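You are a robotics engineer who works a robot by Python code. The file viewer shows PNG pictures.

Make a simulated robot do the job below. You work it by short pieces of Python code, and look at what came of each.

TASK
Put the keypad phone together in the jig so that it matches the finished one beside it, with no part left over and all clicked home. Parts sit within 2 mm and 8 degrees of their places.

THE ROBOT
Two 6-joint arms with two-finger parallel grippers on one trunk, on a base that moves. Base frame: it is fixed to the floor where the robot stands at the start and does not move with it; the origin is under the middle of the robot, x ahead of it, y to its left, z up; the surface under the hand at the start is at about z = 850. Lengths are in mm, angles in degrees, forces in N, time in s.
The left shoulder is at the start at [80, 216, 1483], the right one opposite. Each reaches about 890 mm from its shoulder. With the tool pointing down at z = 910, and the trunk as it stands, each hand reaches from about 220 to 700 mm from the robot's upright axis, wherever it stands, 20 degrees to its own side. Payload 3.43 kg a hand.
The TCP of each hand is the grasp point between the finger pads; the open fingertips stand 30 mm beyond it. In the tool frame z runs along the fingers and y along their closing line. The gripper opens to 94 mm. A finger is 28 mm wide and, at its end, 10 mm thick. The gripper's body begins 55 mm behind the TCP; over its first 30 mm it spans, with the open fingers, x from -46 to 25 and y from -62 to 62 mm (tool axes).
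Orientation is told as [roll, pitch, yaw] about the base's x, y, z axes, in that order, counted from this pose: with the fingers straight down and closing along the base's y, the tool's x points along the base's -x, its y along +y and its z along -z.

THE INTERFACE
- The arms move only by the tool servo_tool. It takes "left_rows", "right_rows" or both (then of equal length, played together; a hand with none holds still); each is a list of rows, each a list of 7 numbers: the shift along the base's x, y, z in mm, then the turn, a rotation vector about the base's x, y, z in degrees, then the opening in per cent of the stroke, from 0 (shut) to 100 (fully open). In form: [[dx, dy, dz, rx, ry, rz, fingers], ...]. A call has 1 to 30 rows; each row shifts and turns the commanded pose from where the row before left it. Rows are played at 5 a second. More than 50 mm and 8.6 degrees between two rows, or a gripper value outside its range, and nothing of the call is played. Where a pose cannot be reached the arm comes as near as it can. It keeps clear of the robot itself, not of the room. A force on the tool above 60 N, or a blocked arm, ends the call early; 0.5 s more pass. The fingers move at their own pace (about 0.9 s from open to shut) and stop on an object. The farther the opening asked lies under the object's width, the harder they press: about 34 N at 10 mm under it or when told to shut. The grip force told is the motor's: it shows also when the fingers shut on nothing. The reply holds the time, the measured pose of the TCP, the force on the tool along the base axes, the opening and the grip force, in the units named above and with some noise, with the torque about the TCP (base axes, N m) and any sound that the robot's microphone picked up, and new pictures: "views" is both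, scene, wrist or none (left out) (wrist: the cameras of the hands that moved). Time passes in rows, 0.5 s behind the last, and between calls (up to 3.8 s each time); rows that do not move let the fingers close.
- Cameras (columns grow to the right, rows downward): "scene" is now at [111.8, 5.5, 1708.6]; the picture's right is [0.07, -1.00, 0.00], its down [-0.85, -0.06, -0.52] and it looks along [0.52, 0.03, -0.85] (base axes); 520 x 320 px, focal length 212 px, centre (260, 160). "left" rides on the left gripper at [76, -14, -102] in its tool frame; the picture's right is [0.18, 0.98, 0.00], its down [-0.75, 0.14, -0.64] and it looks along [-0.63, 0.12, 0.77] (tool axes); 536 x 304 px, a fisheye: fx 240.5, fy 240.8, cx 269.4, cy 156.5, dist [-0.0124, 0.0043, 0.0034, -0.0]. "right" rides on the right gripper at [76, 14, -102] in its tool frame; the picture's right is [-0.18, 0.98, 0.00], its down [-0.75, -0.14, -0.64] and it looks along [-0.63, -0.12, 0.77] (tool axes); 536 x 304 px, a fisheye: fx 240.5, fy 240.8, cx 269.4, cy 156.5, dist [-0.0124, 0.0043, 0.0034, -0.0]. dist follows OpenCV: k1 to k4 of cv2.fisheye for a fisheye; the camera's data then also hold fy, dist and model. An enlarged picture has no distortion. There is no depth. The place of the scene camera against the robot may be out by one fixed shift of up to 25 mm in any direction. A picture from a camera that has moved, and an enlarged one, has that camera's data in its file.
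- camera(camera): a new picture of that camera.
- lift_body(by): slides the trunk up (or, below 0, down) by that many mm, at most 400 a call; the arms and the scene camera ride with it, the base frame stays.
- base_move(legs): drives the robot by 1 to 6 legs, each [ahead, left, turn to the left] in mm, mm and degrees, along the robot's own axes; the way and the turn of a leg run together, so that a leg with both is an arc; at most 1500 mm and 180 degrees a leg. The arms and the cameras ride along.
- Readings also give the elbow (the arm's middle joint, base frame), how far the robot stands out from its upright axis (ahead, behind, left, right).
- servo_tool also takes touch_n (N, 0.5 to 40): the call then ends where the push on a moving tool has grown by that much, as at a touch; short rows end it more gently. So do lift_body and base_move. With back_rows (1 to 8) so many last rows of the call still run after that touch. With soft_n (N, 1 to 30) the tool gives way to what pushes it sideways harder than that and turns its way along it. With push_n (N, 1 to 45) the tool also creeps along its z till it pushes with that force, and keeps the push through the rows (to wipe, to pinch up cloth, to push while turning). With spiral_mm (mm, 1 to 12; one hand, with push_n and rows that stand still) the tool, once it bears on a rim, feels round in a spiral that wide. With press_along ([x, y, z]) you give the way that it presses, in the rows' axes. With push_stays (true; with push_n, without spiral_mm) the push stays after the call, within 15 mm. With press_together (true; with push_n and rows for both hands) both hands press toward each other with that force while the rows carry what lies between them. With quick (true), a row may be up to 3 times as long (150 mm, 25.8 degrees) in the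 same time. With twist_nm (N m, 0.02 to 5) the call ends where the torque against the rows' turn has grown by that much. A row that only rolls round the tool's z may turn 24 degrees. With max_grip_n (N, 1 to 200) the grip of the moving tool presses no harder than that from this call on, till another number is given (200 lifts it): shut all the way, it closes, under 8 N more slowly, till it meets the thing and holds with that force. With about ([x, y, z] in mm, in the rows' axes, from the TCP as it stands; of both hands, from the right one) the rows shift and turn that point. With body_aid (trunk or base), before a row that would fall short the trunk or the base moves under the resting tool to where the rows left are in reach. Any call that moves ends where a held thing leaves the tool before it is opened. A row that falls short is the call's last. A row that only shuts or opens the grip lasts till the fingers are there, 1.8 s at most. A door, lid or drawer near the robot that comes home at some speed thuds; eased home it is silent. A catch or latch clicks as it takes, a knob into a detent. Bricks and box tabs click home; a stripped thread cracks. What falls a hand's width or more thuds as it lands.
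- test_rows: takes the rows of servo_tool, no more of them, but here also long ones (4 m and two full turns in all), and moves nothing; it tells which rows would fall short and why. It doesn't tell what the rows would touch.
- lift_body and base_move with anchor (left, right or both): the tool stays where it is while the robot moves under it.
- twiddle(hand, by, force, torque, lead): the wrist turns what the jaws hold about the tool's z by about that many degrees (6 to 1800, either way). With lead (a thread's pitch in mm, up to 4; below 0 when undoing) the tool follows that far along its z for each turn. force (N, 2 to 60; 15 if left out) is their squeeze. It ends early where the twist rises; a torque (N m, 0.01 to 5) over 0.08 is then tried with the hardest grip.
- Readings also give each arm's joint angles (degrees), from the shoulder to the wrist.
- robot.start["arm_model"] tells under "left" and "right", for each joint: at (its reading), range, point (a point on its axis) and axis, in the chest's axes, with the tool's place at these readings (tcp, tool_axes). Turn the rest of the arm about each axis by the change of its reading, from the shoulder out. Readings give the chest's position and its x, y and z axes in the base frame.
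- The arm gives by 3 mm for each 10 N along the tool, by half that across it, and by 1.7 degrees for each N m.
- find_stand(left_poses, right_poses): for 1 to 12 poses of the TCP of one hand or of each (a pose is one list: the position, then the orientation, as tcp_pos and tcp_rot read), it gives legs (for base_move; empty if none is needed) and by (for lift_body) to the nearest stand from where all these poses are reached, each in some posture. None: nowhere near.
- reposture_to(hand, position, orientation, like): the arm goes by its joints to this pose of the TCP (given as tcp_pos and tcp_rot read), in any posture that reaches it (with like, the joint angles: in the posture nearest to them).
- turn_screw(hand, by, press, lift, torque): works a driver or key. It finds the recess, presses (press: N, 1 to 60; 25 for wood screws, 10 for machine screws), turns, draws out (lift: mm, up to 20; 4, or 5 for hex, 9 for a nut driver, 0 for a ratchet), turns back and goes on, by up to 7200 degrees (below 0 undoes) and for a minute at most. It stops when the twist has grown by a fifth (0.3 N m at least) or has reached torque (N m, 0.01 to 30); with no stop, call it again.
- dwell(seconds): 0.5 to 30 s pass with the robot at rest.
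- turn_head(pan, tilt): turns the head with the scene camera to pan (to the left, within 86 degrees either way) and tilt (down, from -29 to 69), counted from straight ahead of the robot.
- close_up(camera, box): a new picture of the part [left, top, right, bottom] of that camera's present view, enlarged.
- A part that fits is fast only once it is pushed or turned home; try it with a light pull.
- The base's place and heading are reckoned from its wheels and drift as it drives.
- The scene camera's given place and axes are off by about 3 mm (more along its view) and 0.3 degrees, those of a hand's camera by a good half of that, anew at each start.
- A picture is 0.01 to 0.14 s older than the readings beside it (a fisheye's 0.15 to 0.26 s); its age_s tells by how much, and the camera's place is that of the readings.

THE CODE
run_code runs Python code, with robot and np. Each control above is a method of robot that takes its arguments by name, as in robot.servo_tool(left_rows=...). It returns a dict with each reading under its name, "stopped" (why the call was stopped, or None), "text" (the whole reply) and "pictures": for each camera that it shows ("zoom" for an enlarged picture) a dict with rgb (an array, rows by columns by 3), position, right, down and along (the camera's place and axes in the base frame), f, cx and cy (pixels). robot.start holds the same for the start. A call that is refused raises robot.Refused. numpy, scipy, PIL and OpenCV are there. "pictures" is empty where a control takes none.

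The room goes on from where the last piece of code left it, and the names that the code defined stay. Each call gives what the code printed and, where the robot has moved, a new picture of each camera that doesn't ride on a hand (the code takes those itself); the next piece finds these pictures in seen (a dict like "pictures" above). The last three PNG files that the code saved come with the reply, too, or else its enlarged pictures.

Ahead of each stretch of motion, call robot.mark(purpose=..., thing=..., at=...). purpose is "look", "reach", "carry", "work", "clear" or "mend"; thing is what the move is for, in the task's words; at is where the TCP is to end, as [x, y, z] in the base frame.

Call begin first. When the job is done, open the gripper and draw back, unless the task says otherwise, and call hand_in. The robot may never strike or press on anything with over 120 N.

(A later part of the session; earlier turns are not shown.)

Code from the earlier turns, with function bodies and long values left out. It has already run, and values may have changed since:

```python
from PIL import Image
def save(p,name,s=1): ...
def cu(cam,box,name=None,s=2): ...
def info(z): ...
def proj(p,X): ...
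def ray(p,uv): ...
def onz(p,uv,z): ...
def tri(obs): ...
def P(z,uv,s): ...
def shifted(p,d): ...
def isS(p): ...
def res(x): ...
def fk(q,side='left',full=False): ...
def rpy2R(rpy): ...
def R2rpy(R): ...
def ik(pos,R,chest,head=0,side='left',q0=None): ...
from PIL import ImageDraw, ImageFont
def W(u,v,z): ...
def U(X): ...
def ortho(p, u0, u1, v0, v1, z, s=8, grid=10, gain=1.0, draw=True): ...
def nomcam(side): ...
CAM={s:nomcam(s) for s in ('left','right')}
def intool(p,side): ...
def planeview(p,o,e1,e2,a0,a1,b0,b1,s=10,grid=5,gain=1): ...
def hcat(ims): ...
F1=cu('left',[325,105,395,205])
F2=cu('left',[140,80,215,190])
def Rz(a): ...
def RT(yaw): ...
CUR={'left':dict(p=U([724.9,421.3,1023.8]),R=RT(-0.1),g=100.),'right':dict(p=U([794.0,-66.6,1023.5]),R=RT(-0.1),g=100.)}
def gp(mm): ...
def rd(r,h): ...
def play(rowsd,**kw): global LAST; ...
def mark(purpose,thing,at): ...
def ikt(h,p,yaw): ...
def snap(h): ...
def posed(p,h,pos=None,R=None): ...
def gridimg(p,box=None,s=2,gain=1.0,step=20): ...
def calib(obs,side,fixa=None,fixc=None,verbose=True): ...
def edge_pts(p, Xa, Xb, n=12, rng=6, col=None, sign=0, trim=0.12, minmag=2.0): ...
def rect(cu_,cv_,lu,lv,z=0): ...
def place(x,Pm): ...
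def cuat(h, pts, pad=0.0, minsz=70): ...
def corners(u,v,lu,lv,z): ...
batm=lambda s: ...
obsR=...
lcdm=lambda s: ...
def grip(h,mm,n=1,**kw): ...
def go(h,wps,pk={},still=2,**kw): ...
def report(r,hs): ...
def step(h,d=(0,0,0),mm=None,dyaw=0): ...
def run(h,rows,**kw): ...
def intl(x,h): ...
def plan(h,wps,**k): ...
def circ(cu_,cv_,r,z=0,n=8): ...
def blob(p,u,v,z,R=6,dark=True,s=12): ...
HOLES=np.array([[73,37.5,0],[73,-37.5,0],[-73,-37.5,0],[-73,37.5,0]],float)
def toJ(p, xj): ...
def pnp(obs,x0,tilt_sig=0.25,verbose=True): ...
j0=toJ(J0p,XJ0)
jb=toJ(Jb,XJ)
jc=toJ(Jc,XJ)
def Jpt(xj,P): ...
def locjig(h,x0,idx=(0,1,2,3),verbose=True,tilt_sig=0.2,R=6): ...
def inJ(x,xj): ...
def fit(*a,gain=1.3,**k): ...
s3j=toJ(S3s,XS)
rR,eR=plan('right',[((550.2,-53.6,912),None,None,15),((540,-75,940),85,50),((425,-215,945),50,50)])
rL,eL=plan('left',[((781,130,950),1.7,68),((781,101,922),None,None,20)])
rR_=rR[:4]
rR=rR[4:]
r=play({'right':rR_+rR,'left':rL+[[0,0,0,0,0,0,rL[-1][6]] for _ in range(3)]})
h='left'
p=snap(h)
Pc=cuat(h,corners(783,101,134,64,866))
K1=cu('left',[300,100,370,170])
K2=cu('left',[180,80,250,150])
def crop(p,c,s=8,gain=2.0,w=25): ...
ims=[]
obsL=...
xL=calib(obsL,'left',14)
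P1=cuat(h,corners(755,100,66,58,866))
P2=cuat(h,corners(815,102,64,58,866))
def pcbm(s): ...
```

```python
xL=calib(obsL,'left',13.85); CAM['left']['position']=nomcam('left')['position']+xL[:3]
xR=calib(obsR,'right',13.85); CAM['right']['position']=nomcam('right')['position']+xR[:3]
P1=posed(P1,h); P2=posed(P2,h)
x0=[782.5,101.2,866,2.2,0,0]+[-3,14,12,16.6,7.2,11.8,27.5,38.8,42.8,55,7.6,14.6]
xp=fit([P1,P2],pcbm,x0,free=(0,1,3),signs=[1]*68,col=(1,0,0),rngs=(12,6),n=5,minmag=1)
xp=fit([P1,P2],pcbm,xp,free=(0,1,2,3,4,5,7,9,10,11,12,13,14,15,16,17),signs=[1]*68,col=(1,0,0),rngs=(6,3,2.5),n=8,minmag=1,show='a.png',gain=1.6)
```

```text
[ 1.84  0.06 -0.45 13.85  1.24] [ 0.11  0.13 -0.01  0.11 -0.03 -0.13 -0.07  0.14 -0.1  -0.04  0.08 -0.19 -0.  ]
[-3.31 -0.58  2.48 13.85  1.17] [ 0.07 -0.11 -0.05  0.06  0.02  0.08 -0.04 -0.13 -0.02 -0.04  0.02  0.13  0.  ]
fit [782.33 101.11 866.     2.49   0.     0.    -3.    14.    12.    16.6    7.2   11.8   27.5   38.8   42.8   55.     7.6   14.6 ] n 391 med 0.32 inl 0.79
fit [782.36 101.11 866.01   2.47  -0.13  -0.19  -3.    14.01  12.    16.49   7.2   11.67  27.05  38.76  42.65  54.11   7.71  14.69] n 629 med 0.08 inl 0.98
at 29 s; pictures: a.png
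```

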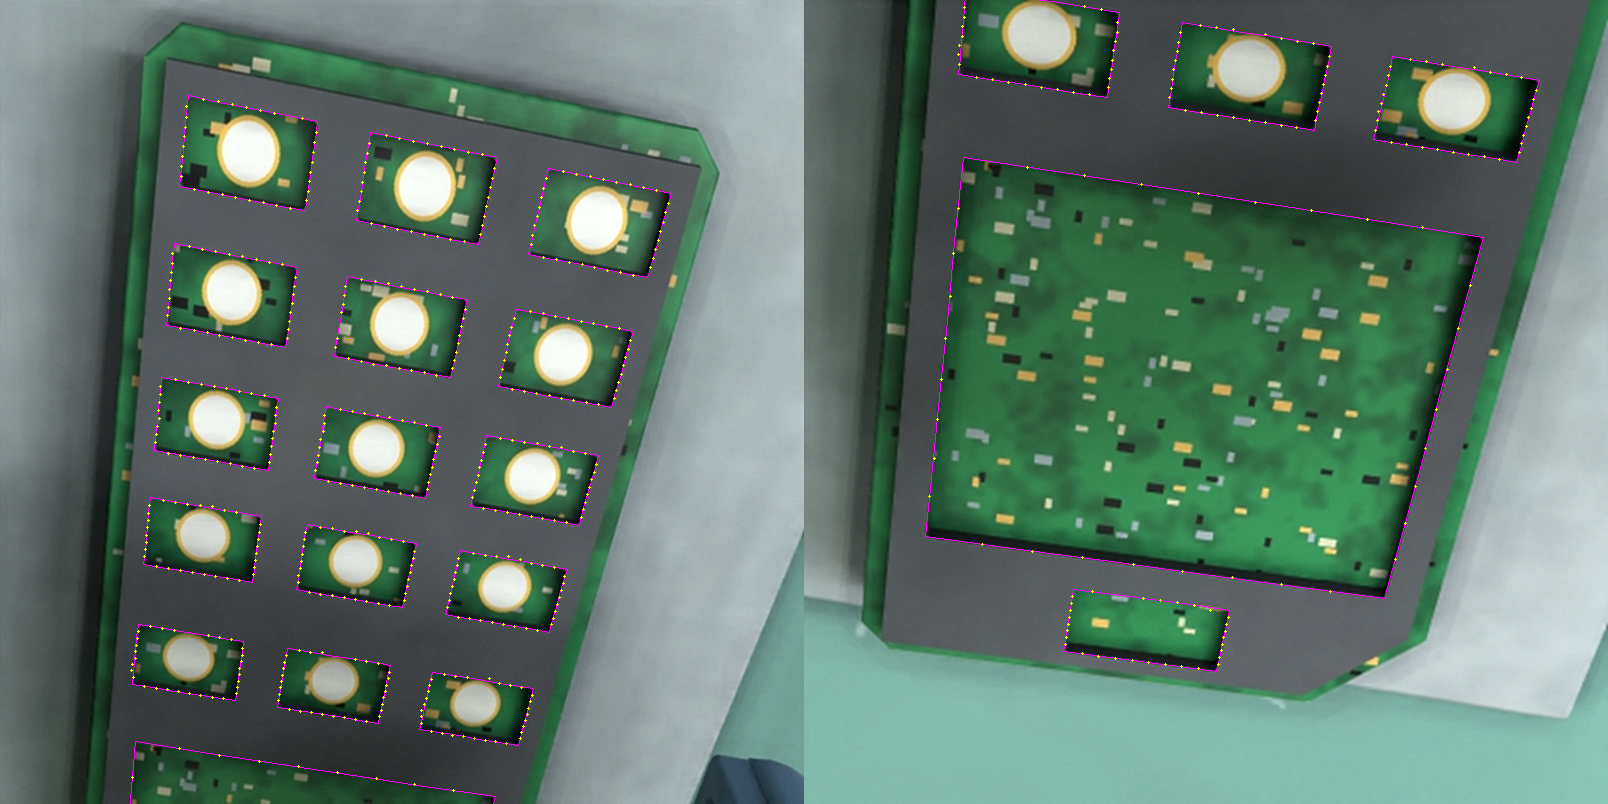

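```python
HOLES=HOLES*144.4/146
PS=[-3,14,12,16.5,7.2,11.7,27,38.7,42.7,54,7.7,14.7]
def pcb0(s=None): return pcbm(PS)
def outl(s): return rect(s[0],s[1],s[2],s[3],s[4])
xo=fit([P1,P2],outl,list(xp[:6])+[0,0,119,50,0],free=(6,7,8,9),signs=[-1]*4,col=(1,-0.8,0),rngs=(10,4,2.5),n=30,minmag=1)
xo=fit([P1,P2],outl,list(xp[:6])+[0,0,123,53.5,-1.5],free=(6,7,8,9),signs=[1]*4,col=(1,-0.5,0.5),rngs=(10,4,2.5),n=30,minmag=1)
def fitpcb(h,x0,rng=12,free=(0,1,2,3,4,5),show=None,two=True,sel=None):
    c=Jpt(np.array(x0[:6]),[-27,0,0]); c2=Jpt(np.array(x0[:6]),[33,0,0])
    pics=[cuat(h,corners(c[0],c[1],64,56,c[2]))]+([cuat(h,corners(c2[0],c2[1],60,56,c2[2]))] if two else [])
    segs=pcb0()
    if sel is not None: segs=[s for i,s in enumerate(segs) if i//4 in sel]
    m=lambda s: segs
    x=fit(pics,m,x0[:6],free=(0,1,3),signs=[1]*len(segs),col=(1,0,0),rngs=(rng,6),n=5,minmag=1,verbose=False)
    return fit(pics,m,x,free=free,signs=[1]*len(segs),col=(1,0,0),rngs=(6,3,2.5),n=8,minmag=1,show=show,gain=1.6)
r=go(h,[((782.35,101.1,905),2.45,52.4,12),((782.35,101.1,898.5),None,None,4)],still=4)
xp=fitpcb(h,xp,show='a.png'); print(intl(xp,h))
```

```text
fit [782.36 101.11 866.01   2.47  -0.13  -0.19   0.26  -0.01 118.7   49.04   0.  ] n 127 med 0.08 inl 0.98
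fit [782.36 101.11 866.01   2.47  -0.13  -0.19  -0.04  -0.11 123.46  53.42  -1.5 ] n 130 med 0.09 inl 0.98
left t 31.3 cmd [782.35 101.1  898.5 ] read-cmd [ 0.5  -0.39 -1.1 ] rpy [-0.1 -0.2  2.5] F [ 0.2 -0.8  0.3] Tq [-0.   -0.01  0.  ] w 52.0 gf 0.0
fit [783.31 101.32 866.32   2.21  -0.15  -0.01] n 621 med 0.09 inl 0.98
[-0.97  0.18 32.18]
at 31 s; pictures: scene, a.png
```

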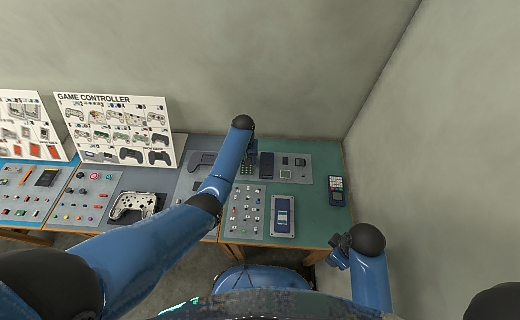

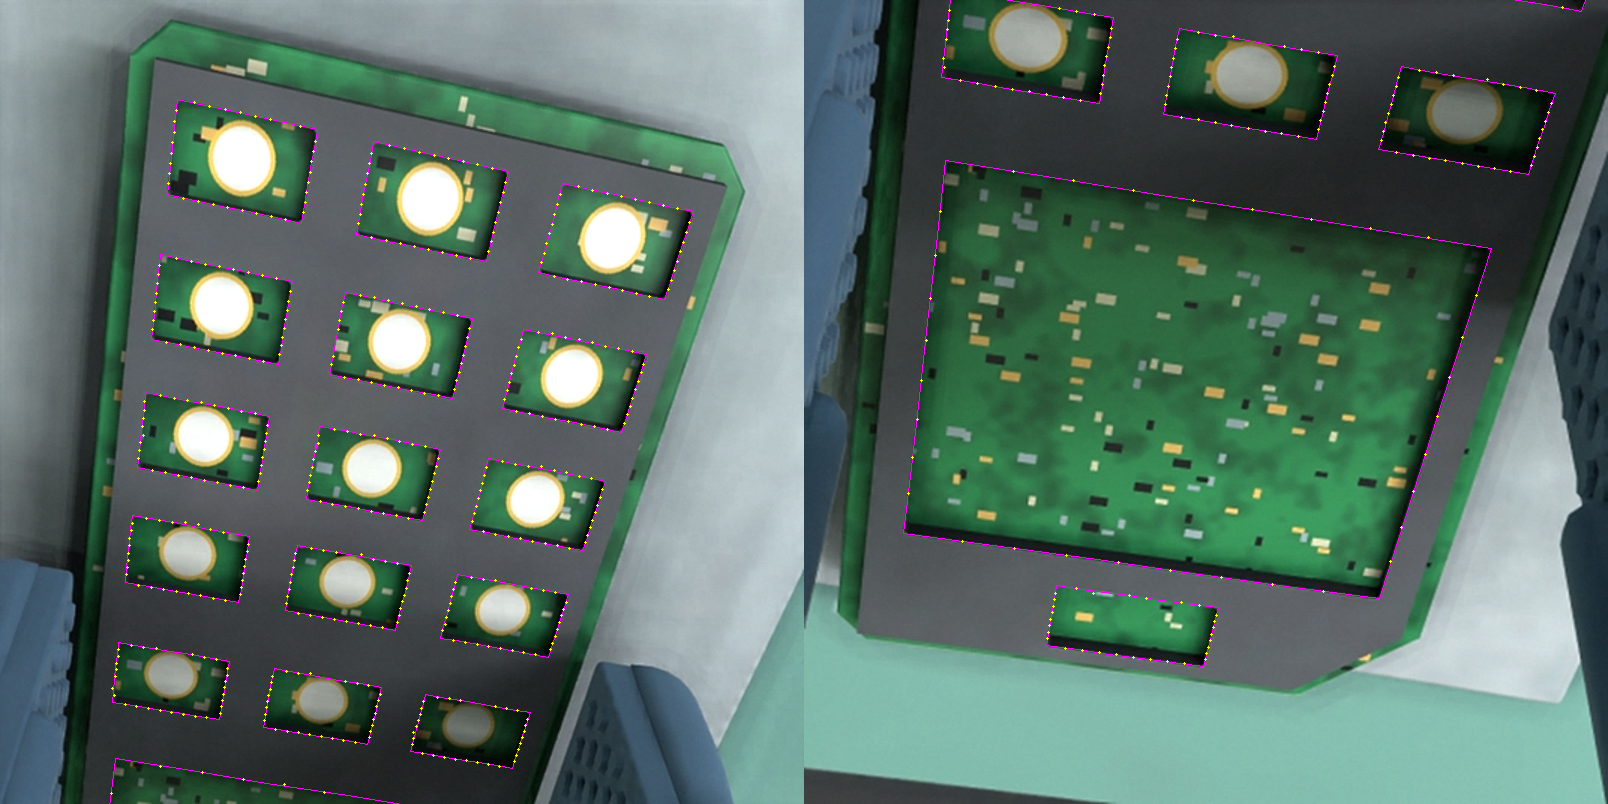

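```python
rows=[step(h,(0.4,0.2,-0.4),mm=51,dyaw=-0.2),step(h,(0,0,-0.4)),step(h,(0,0,-0.4)),step(h)]+[step(h,(0,0,-0.45)) for _ in range(8)]+[step(h),step(h)]
def run(h,rows,**kw):
    c=CUR[h]; pend=c['p'].copy()
    r=play({h:rows},**kw); report(r,[h])
    if r['stopped']: CUR[h]['p']=rd(r,h)[0]
    return r
r=run(h,rows,touch_n=2.5)
xp=fitpcb(h,xp,show='a.png',rng=20); print(intl(xp,h))
```

```text
left t 34.3 cmd [782.75 101.3  893.7 ] read-cmd [ 1.25 -0.23 -0.8 ] rpy [-0.1 -0.1  1.9] F [0.7 0.7 0.2] Tq [0.02 0.02 0.02] w 51.0 gf 0.0
fit [783.21 100.72 866.68   2.47  -0.23   0.11] n 618 med 0.14 inl 0.98
[-0.44 -0.6  27.02]
at 34 s; pictures: scene, a.png
```

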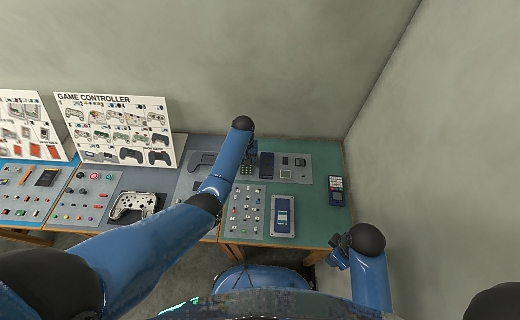

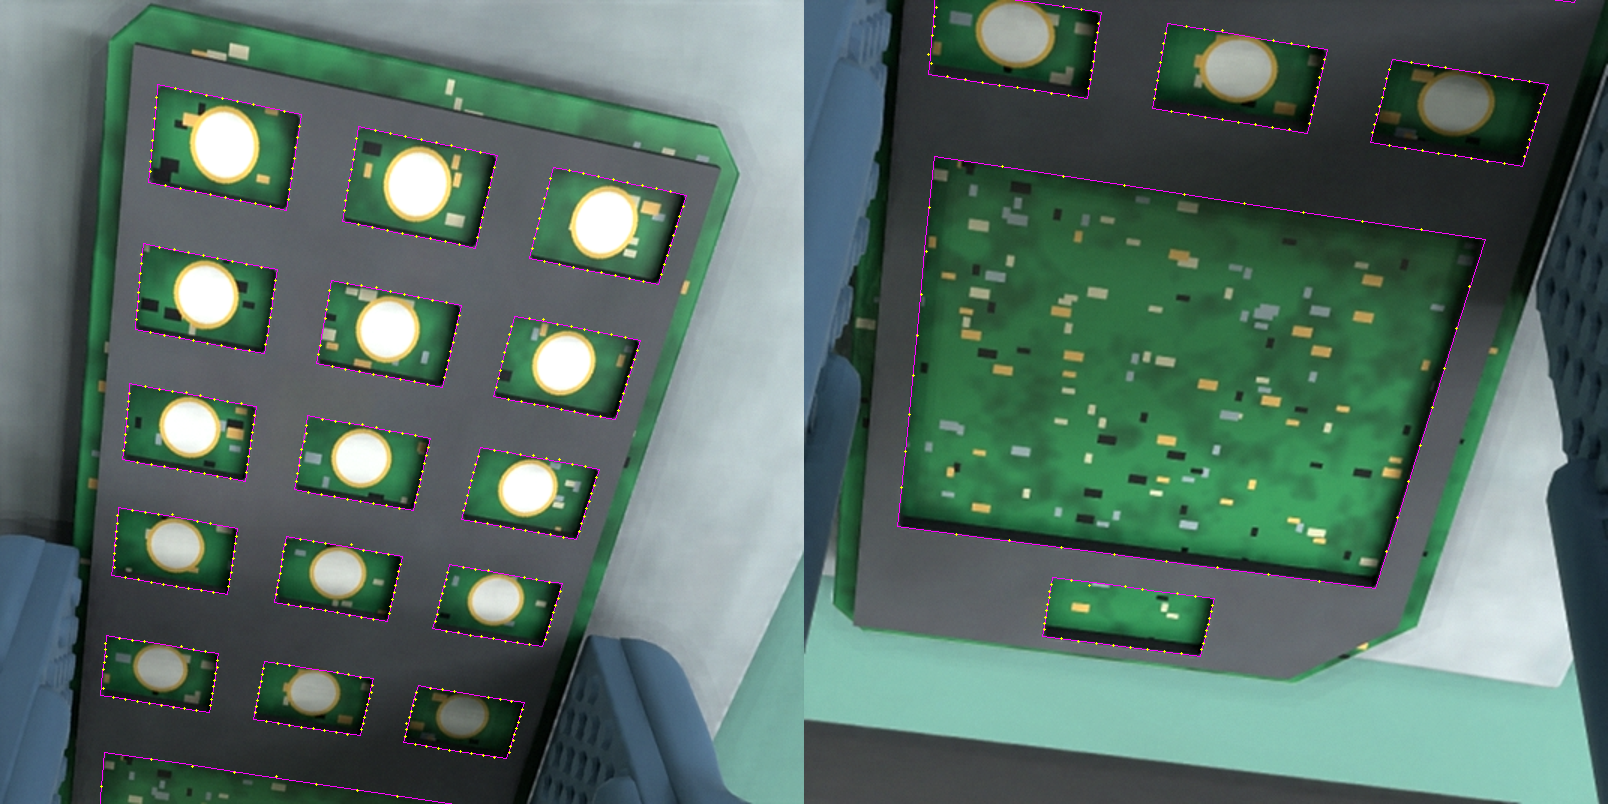

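```python
c=CUR[h]['p']
Fa=cuat(h,[c+[-6,26,-30]],minsz=60); Fb=cuat(h,[c+[-6,-26,-30]],minsz=60)
hcat([Image.fromarray(np.clip(i['rgb']*2.0,0,255).astype(np.uint8)).resize((804,804),Image.BICUBIC) for i in (Fb,Fa)]).save('a.png')
z=cu('scene',[232,145,264,180],'b.png',2)
```

```text
at 34 s; pictures: a.png, b.png
```

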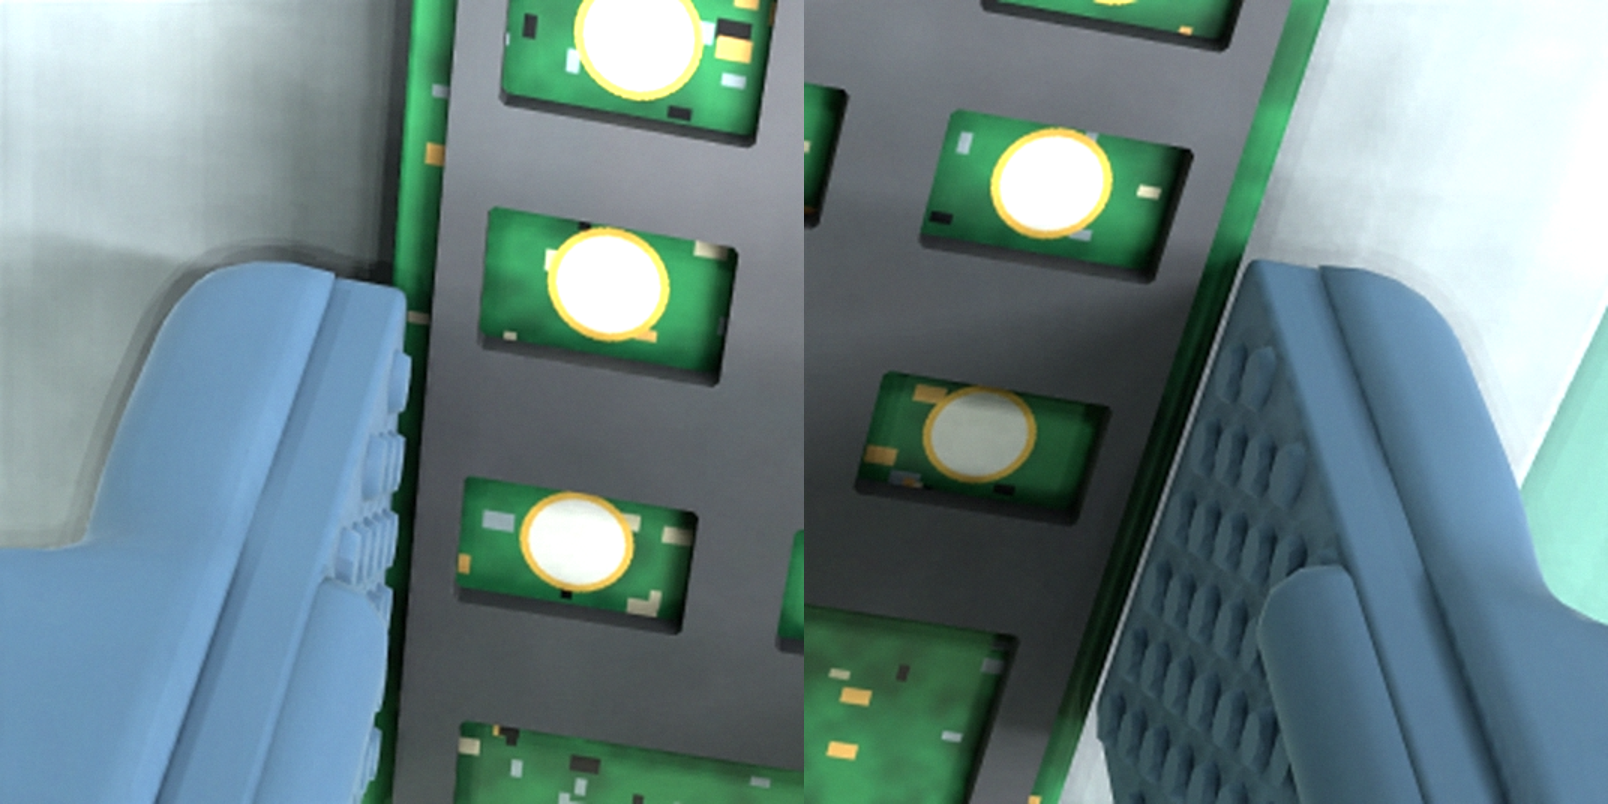

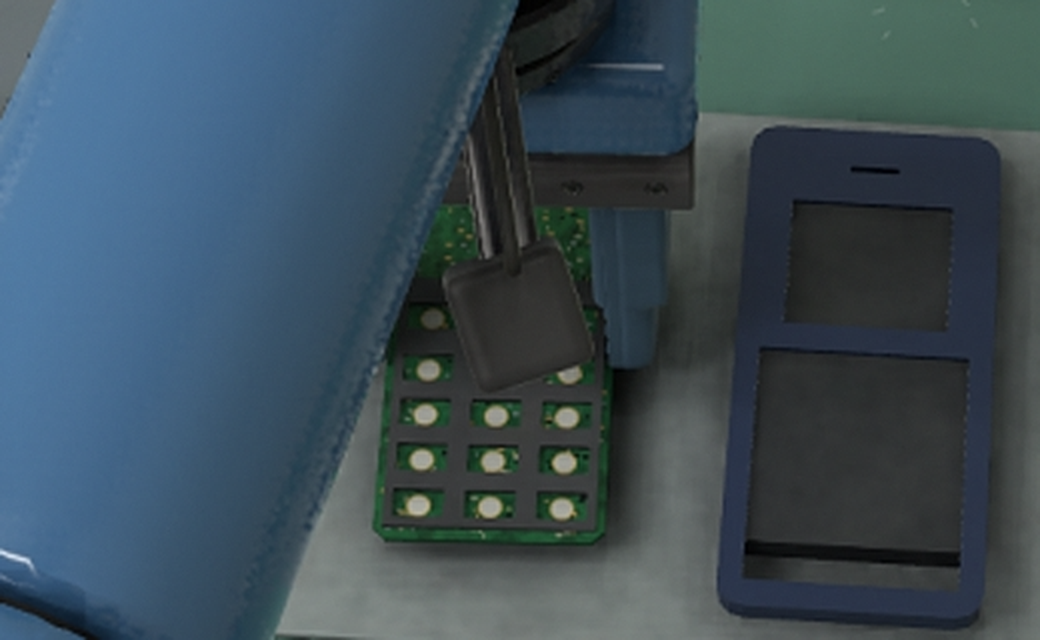

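```python
rows=[step(h,(0,-0.45,-0.2),dyaw=0.2)]+[step(h,(0,0,-0.4)) for _ in range(7)]+[step(h),step(h)]
r=run(h,rows,touch_n=2.5)
xp=fitpcb(h,xp,rng=20); print(intl(xp,h))
c=CUR[h]['p']
Fa=cuat(h,[c+[-6,26,-30]],minsz=60); Fb=cuat(h,[c+[-6,-26,-30]],minsz=60)
hcat([Image.fromarray(np.clip(i['rgb']*2.0,0,255).astype(np.uint8)) for i in (Fb,Fa)]).save('a.png')
```

```text
left t 35.6 cmd [782.75 100.85 890.7 ] read-cmd [ 1.09 -1.88  2.2 ] rpy [ 0.  -0.1  2.5] F [ 0.6 -0.4  1.2] Tq [ 0.04 -0.    0.02] w 51.0 gf 0.1
  >> stopped in row 4 (left hand): the force on the tool changed by as much as was asked; the commanded pose now lies on the row's line, as far along as the tool got ["stopped in row 4 (left hand): the force on the tool changed by as much as was asked; the commanded pose now lies on the row's line, as far along as the tool got"]
fit [784.32  98.79 865.87   2.55  -0.16  -0.16] n 620 med 0.11 inl 0.98
[-0.47 -0.21 27.03]
at 36 s; pictures: scene, a.png
```

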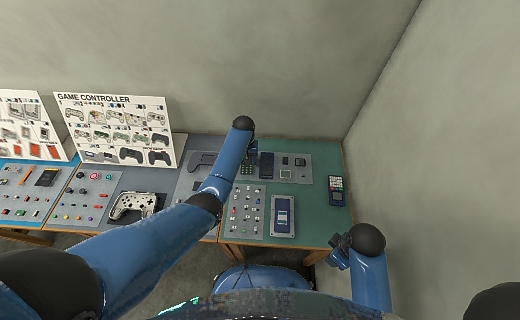

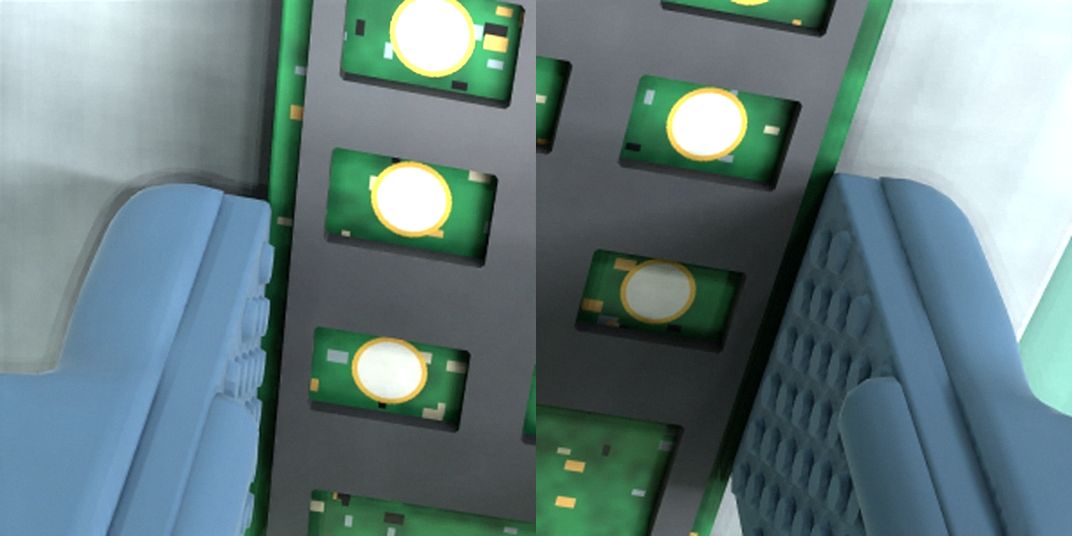

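```python
xL=calib(obsL,'left',13.63); CAM['left']['position']=nomcam('left')['position']+xL[:3]
r=run(h,[step(h,mm=0),step(h)],max_grip_n=22)
xp=fitpcb(h,xp,rng=20); print(intl(xp,h))
```

```text
[ 0.9   0.22  1.09 13.63  0.75] [ 0.02  0.15 -0.06  0.03  0.05 -0.08 -0.01  0.18 -0.01 -0.09 -0.01 -0.18  0.  ]
left t 36.6 cmd [783.84  98.97 892.9 ] read-cmd [0. 0. 0.] rpy [ 0.  -0.1  2.5] F [-0.5  0.7  0.7] Tq [-0.02  0.01  0.  ] w 48.1 gf 19.8
fit [785.19  99.05 864.41   2.47  -0.2   -0.11] n 618 med 0.09 inl 0.98
[-1.35  0.02 28.49]
at 37 s; pictures: scene, 127_zoom.png, 128_zoom.png
```

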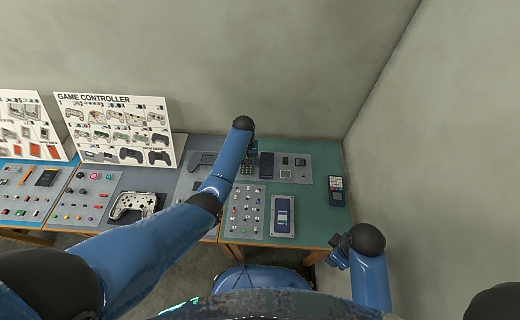

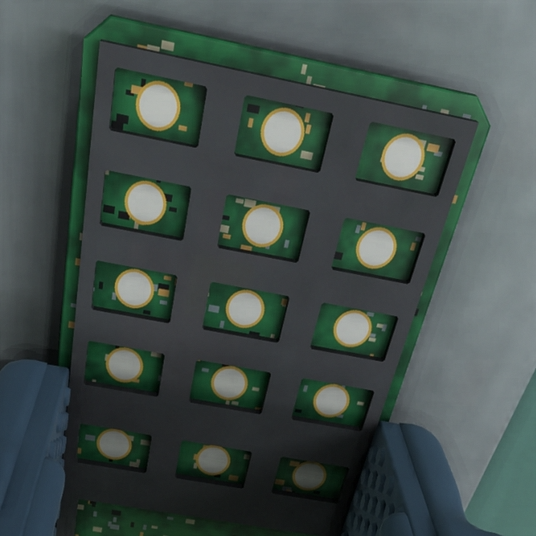

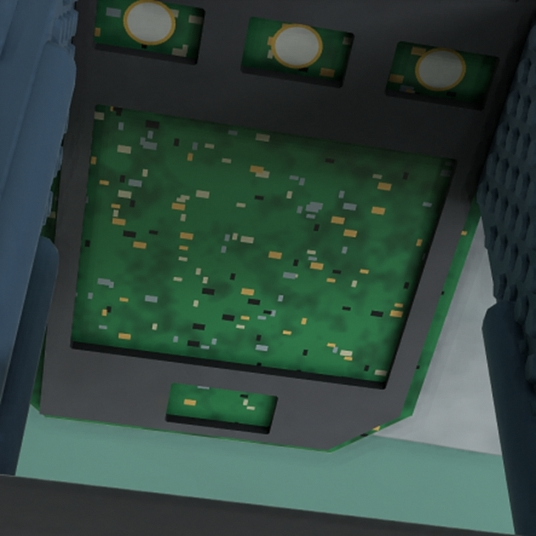

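```python
mark('carry','circuit board',(557,-56,898))
c=CUR[h]['p']
r=go(h,[((c[0],c[1],912),None,None,10),((760,85,925),None,None,30),((575,-44,925),-0.2,None,35),((557,-56,910),None,None,15)],still=3)
p=snap(h); save(p,'a.png',2)
XJ=locjig(h,np.array([558.5,-56,864.5,-0.2,0,0]),R=7)
xp=fitpcb(h,[558.3,-56,881.5,-0.2,0,0],rng=20); print(intl(xp,h),inJ(xp,XJ))
```

```text
left t 40.1 cmd [557. -56. 910.] read-cmd [-0.39 -0.33 -1.  ] rpy [ 0.   0.1 -0.1] F [-0.2  0.8 -0.4] Tq [-0.03  0.01 -0.03] w 48.1 gf 20.5
hole 1 rejected 3.21
pnp [560.5  -53.51 864.09  -0.29   0.03  -0.21] res mm [ 0. -0. -0. -0.  0.  0.]
fit [558.36 -56.03 881.38  -0.11  -0.3   -0.12] n 609 med 0.12 inl 0.97
[-1.36 -0.02 28.62] [-2.06 -2.52 17.3   0.18]
at 40 s; pictures: scene, a.png
```

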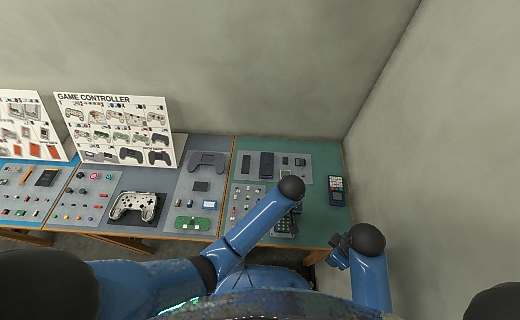

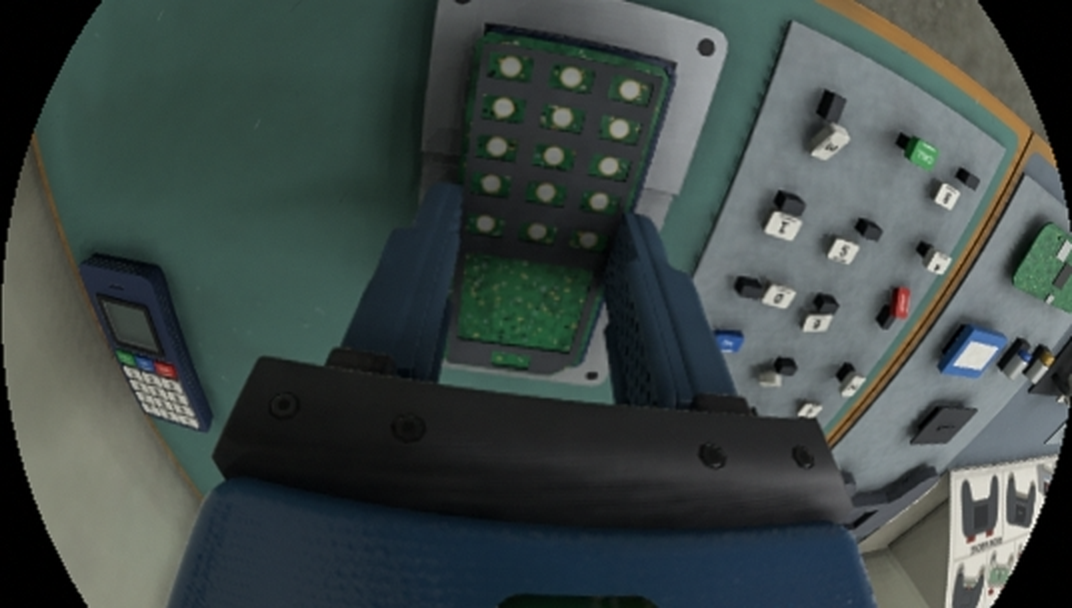

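```python
k=144.4/146
def scaled(p,k):
    q=dict(p); q['position']=p['position']*k; return q
jbt,jct,j0t,s3t=[scaled(p,k) for p in (jb,jc,j0,s3j)]
Jn=cuat(h,corners(497,-54,24,70,868)); jn=toJ(Jn,XJ)
a=ortho(jbt,45,70,-35,35,4.4,s=14,grid=5,gain=2); b=ortho(jct,-70,-50,-35,35,4.4,s=14,grid=5,gain=2); c_=ortho(jn,-70,-50,-35,35,4.4,s=14,grid=5,gain=2)
def vcat(ims):
    w=max(i.width for i in ims); o=Image.new('RGB',(w,sum(i.height for i in ims))); y=0
    for i in ims: o.paste(i,(0,y)); y+=i.height
    return o
vcat([a,b,c_]).save('a.png')
KEY0={'4':(645,124),'#':(658,87),'7':(650,49),'2':(615,133),'9':(624,80),'OK':(604,43),'6':(584,86),'0':(574,56),'END':(562,133),'5':(544,77),'1':(541,41),'*':(532,134),'8':(502,122),'CALL':(490,87),'3':(502,44)}
KV1={k_:cuat(h,[(*v,864)],minsz=36) for k_,v in KEY0.items()}
def sheet(D,cols=5,w=300,gain=1.2):
    ims=[]
    for k_,p in D.items():
        im=Image.fromarray(np.clip(p['rgb']*float(gain),0,255).astype(np.uint8)).resize((w,w),Image.LANCZOS); ImageDraw.Draw(im).text((4,4),k_,fill=(255,0,0)); ims.append(im)
    return vcat([hcat(ims[i:i+cols]) for i in range(0,len(ims),cols)])
sheet(KV1).save('b.png')
```

```text
at 40 s; pictures: a.png, b.png
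```

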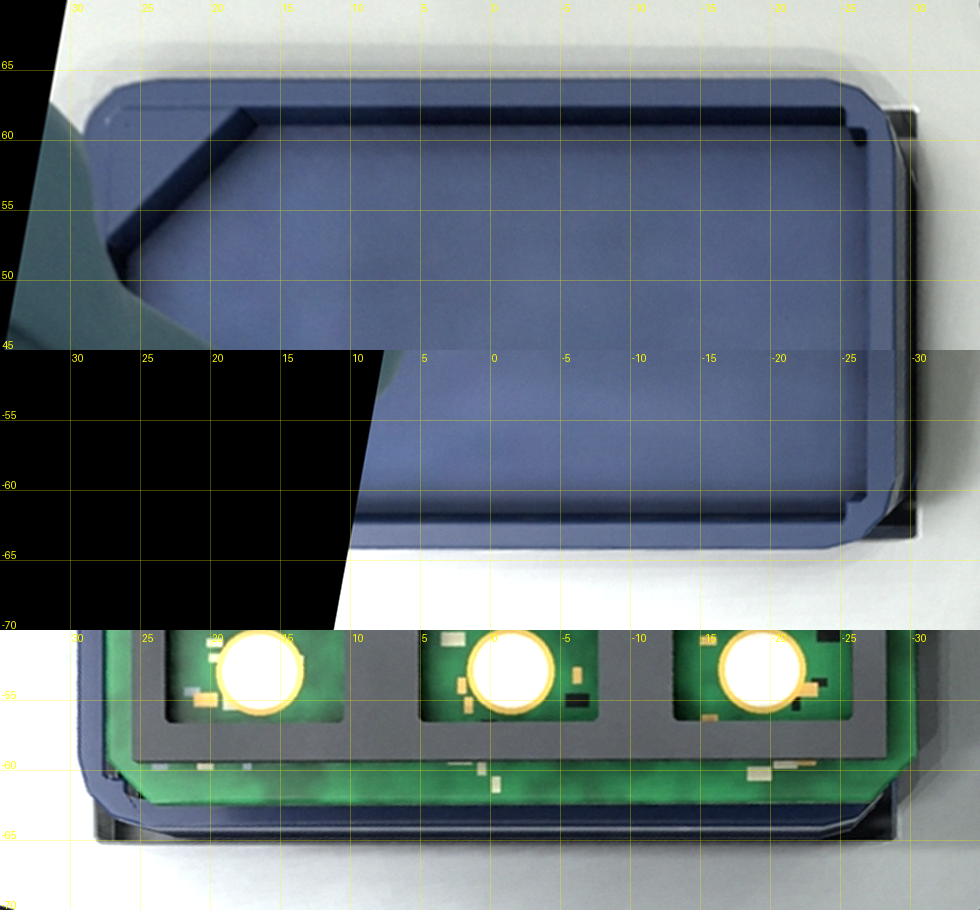

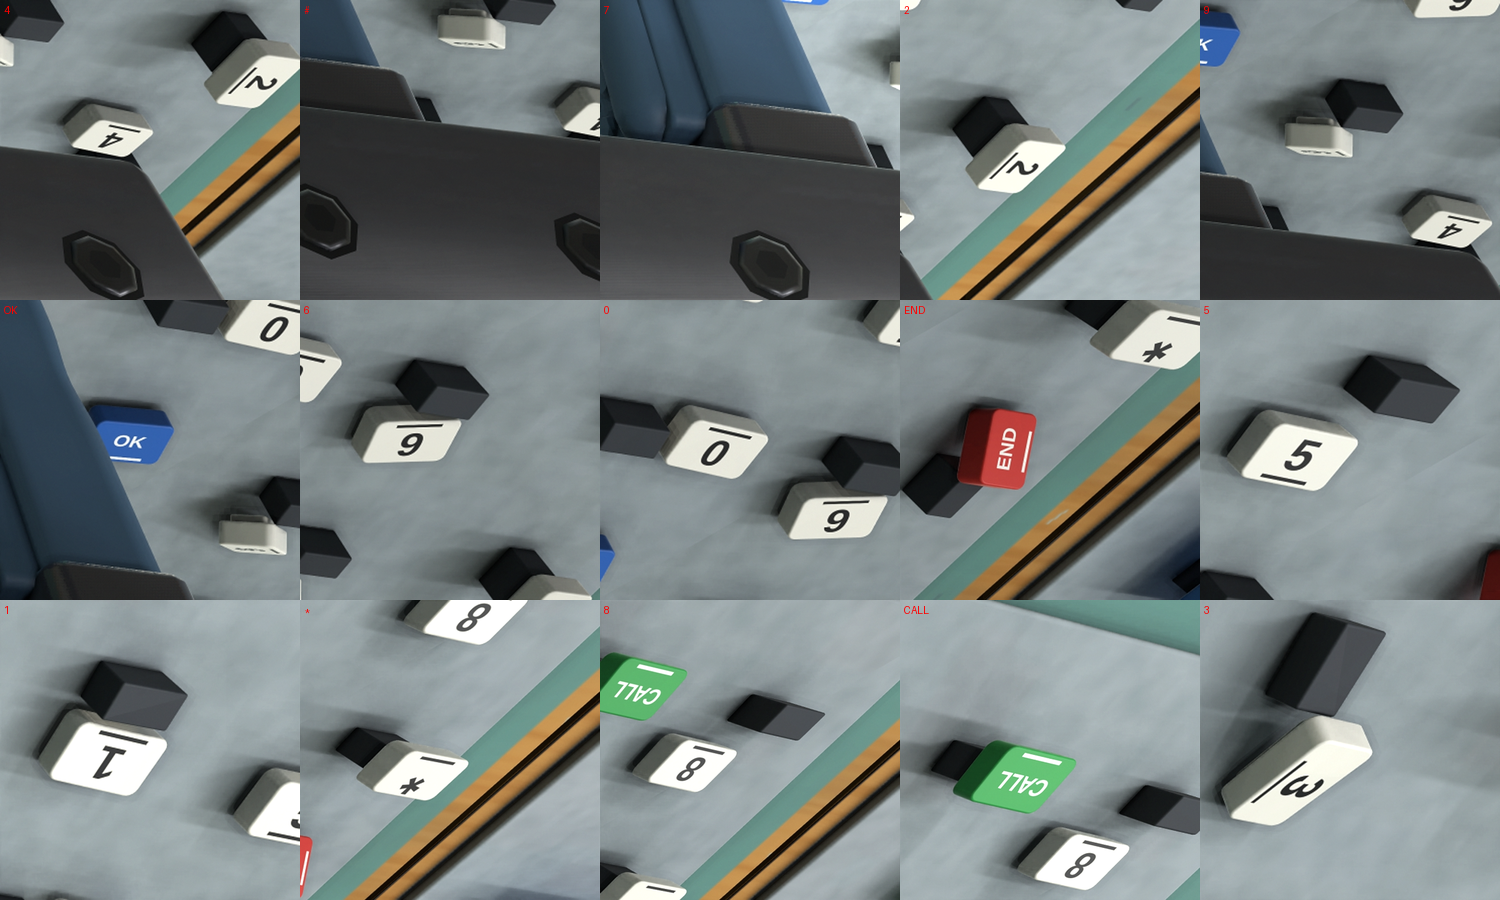

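```python
def corr(h,x,xj,target,tyaw=0):
    # shift and turn (table frame) that take the held part x to target (jig frame)
    t=Jpt(xj,target); dy=(xj[3]+tyaw)-x[3]; dy=(dy+180)%360-180
    c=CUR[h]['p']; off=np.array(x[:3])-c
    return t-(c+Rz(dy)@off),dy
d,dy=corr(h,xp,XJ,[0,0.05,10.2]); print(d,dy)
r=go(h,[(CUR[h]['p']+d*[1,1,0.6],Rz(dy)@CUR[h]['R'],None,4),(CUR[h]['p']+d,None,None,2)],still=3)
XJ=locjig(h,XJ,(0,2,3))
xp=fitpcb(h,np.r_[Jpt(XJ,[0,0,10.2]),XJ[3],0,0],rng=12); print(intl(xp,h),inJ(xp,XJ))
p=cuat(h,corners(505,-53.5,34,72,870)); ortho(toJ(p,XJ),-70,-45,-35,35,5,s=16,grid=5,gain=1.6).save('a.png')
```

```text
[ 2.1   2.57 -7.09] -0.1800551612966501
left t 41.8 cmd [559.1  -53.43 902.91] read-cmd [-0.94  0.74 -0.01] rpy [ 0.   0.1 -0.7] F [-0.   0.6 -0.9] Tq [0.   0.03 0.  ] w 48.1 gf 19.9
pnp [560.91 -54.24 863.19   0.02   0.04  -0.22] res mm [ 0. -0. -0. -0.  0.  0.]
fit [560.47 -53.45 874.31  -0.28  -0.27  -0.12] n 611 med 0.11 inl 0.98
[-1.37 -0.01 28.6 ] [-0.4   0.79 11.12 -0.3 ]
at 42 s; pictures: scene, a.png
```

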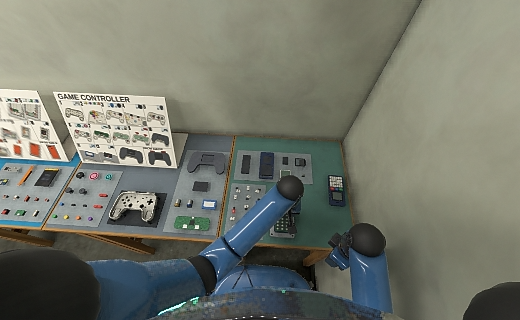

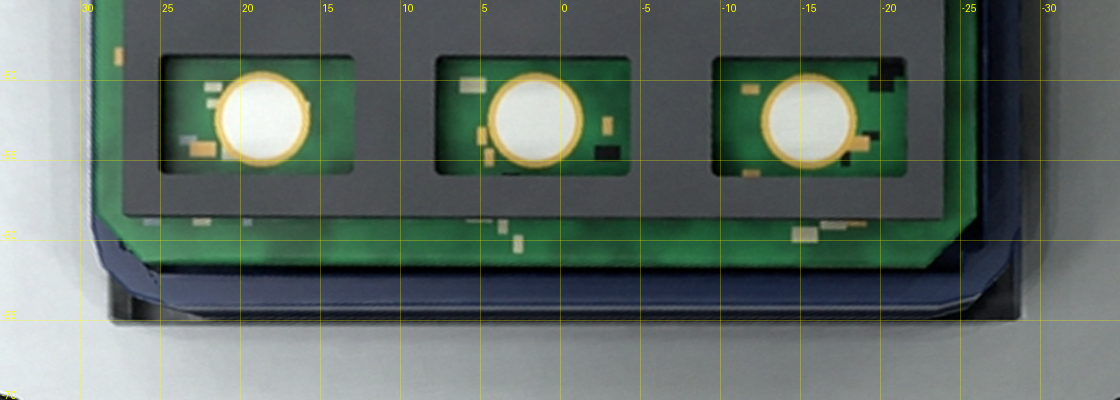

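```python
d,dy=corr(h,xp,XJ,[0,0.05,9.0]); print(d,dy)
r=run(h,[step(h,d*0.6,dyaw=dy*0.6),step(h,d*0.4,dyaw=dy*0.4),step(h),step(h),step(h)])
XJ=locjig(h,XJ,(0,2,3))
xp=fitpcb(h,np.r_[Jpt(XJ,[0,0,9]),XJ[3],0,0],rng=12); print(intl(xp,h),inJ(xp,XJ),r['left_joint angles'])
```

```text
[ 0.41 -0.75 -2.12] 0.29924873918849926
left t 42.9 cmd [559.51 -54.18 900.79] read-cmd [-0.81  1.72  0.31] rpy [-0.   0.2 -0.1] F [-0.1 -0.2 -0.5] Tq [0.03 0.02 0.01] w 48.1 gf 20.2
pnp [560.9  -54.64 863.14  -0.18   0.03  -0.25] res mm [-0.01 -0.   -0.    0.01  0.01 -0.01]
fit [560.88 -54.18 872.19   0.04  -0.23  -0.19] n 615 med 0.11 inl 0.98
[-1.37  0.   28.6 ] [0.02 0.46 9.05 0.22] [-43.5, 5.1, 0.0, 97.0, 0.1, -102.3, 43.6]
at 43 s; pictures: scene, 166_zoom.png, 167_zoom.png, 168_zoom.png
```

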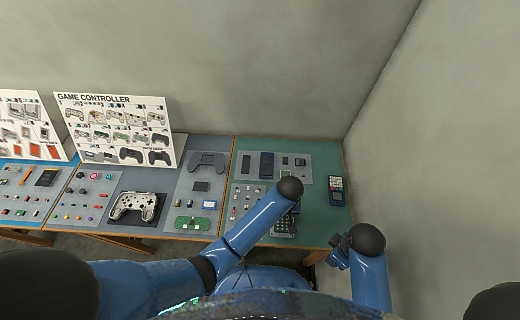

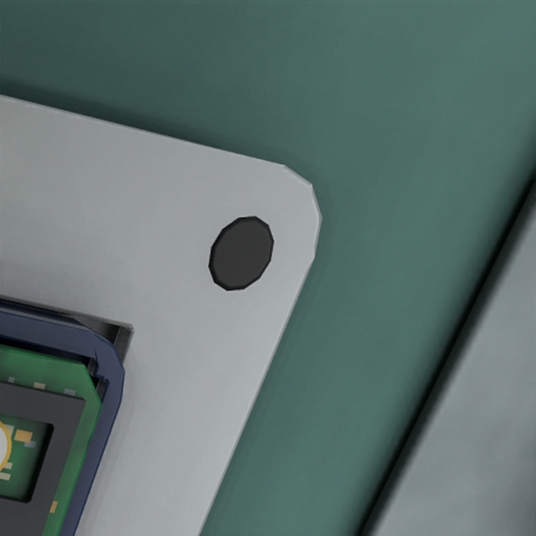

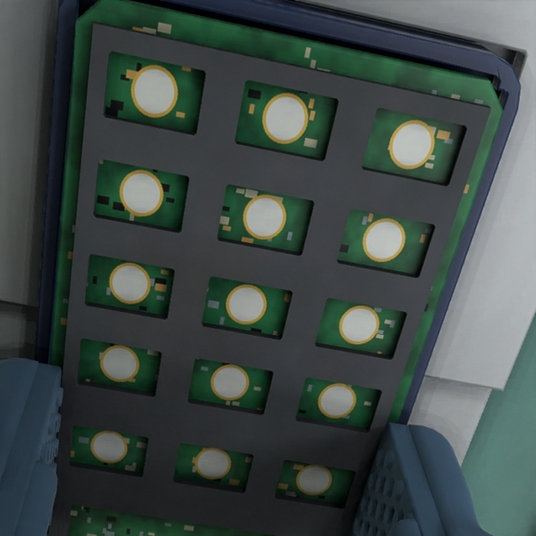

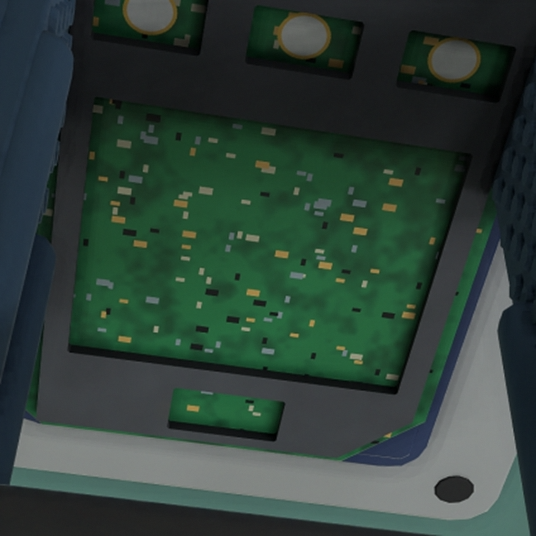

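```python
rows=[step(h,(-0.03,-0.42,-0.3),dyaw=-0.08),step(h,(0,0,-0.3))]+[step(h,(0,0,-0.5)) for _ in range(8)]+[step(h),step(h)]
r=run(h,rows,touch_n=4)
XJ=locjig(h,XJ,(0,2,3))
xp=fitpcb(h,np.r_[Jpt(XJ,[0,0,7.5]),XJ[3],0,0],rng=20,show='a.png'); print(intl(xp,h),inJ(xp,XJ),r['left_joint angles'])
```

```text
left t 45.4 cmd [559.48 -54.6  896.19] read-cmd [-0.63  0.91  3.01] rpy [-0.   0.2 -0.1] F [-0.  -1.   0.9] Tq [-0.02  0.    0.03] w 48.1 gf 20.4
  >> stopped in row 10 (left hand): the force on the tool changed by as much as was asked; the commanded pose now lies on the row's line, as far along as the tool got ["stopped in row 10 (left hand): the force on the tool changed by as much as was asked; the commanded pose now lies on the row's line, as far along as the tool got"]
pnp [560.47 -53.45 864.    -0.24   0.02  -0.24] res mm [-0.01 -0.   -0.    0.01  0.01 -0.01]
fit [560.23 -53.68 870.58  -0.03  -0.2   -0.21] n 612 med 0.11 inl 0.98
[-1.38  0.01 28.62] [-0.21 -0.23  6.58  0.21] [-43.7, 5.2, 0.0, 96.6, 0.1, -101.9, 43.7]
at 45 s; pictures: scene, a.png
```

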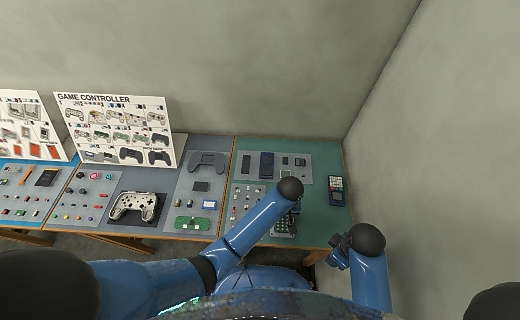

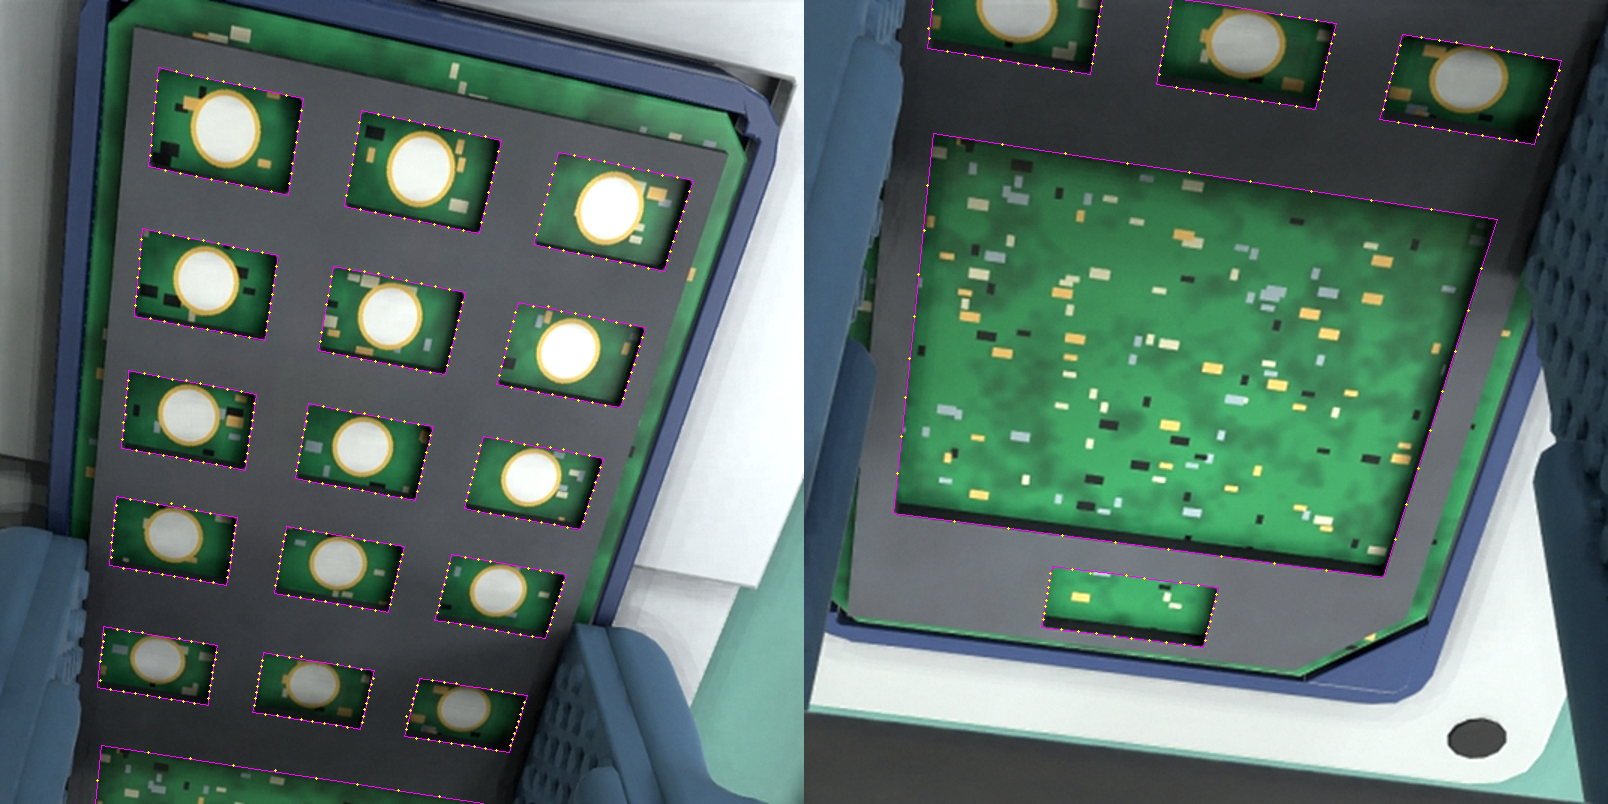

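```python
mark('work','circuit board',(560,-53.5,897))
r=run(h,[step(h,mm=54),step(h,(0,0,2.5)),step(h,(1,0,2.5)),step(h),step(h)])
XJ=locjig(h,XJ,(0,2,3))
xp=fitpcb(h,np.r_[Jpt(XJ,[0,0,6]),XJ[3],0,0],rng=20); print(inJ(xp,XJ))
rows=[step(h,mm=14),step(h,(0,0,-2)),step(h,(0,0,-2))]+[step(h,(0,0,-1.6)) for _ in range(5)]+[step(h),step(h)]
r=run(h,rows)
XJ=locjig(h,XJ+[0,0,-7,0,0,0],(0,2,3),R=8)
xp=fitpcb(h,np.r_[Jpt(XJ,[0,0,6]),XJ[3],0,0],rng=20,sel=range(6,15),two=False,show='a.png'); print(inJ(xp,XJ),intl(xp,h))
```

```text
left t 46.8 cmd [559.85 -53.69 904.2 ] read-cmd [-0.21  0.71  0.7 ] rpy [ 0.   0.1 -0.1] F [ 0.3  0.4 -0.4] Tq [ 0.02 -0.    0.01] w 54.3 gf 0.0
pnp [559.89 -53.65 864.01  -0.25   0.01  -0.21] res mm [-0.01 -0.   -0.    0.01  0.01 -0.01]
fit [559.58 -53.78 869.66  -0.08  -0.33  -0.18] n 614 med 0.14 inl 0.98
[-0.29 -0.13  5.65  0.18]
left t 50.4 cmd [559.85 -53.69 892.2 ] read-cmd [-0.03 -1.13  5.8 ] rpy [-0.2  0.1 -0. ] F [-1.2  1.9 18. ] Tq [ 0.02  0.11 -0.02] w 14.2 gf 0.0
  >> None ['heard: snap']
hole 0 rejected 6.79
pnp [559.9  -52.95 856.87  -0.26  -0.     0.  ] res mm [-0. -0. -0.  0.]
fit [559.85 -53.17 862.18  -0.05  -0.13  -0.09] n 286 med 0.1 inl 0.99
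[-0.05 -0.22  5.32  0.21] [-0.    0.51 30.02]
at 50 s; pictures: scene, a.png
```

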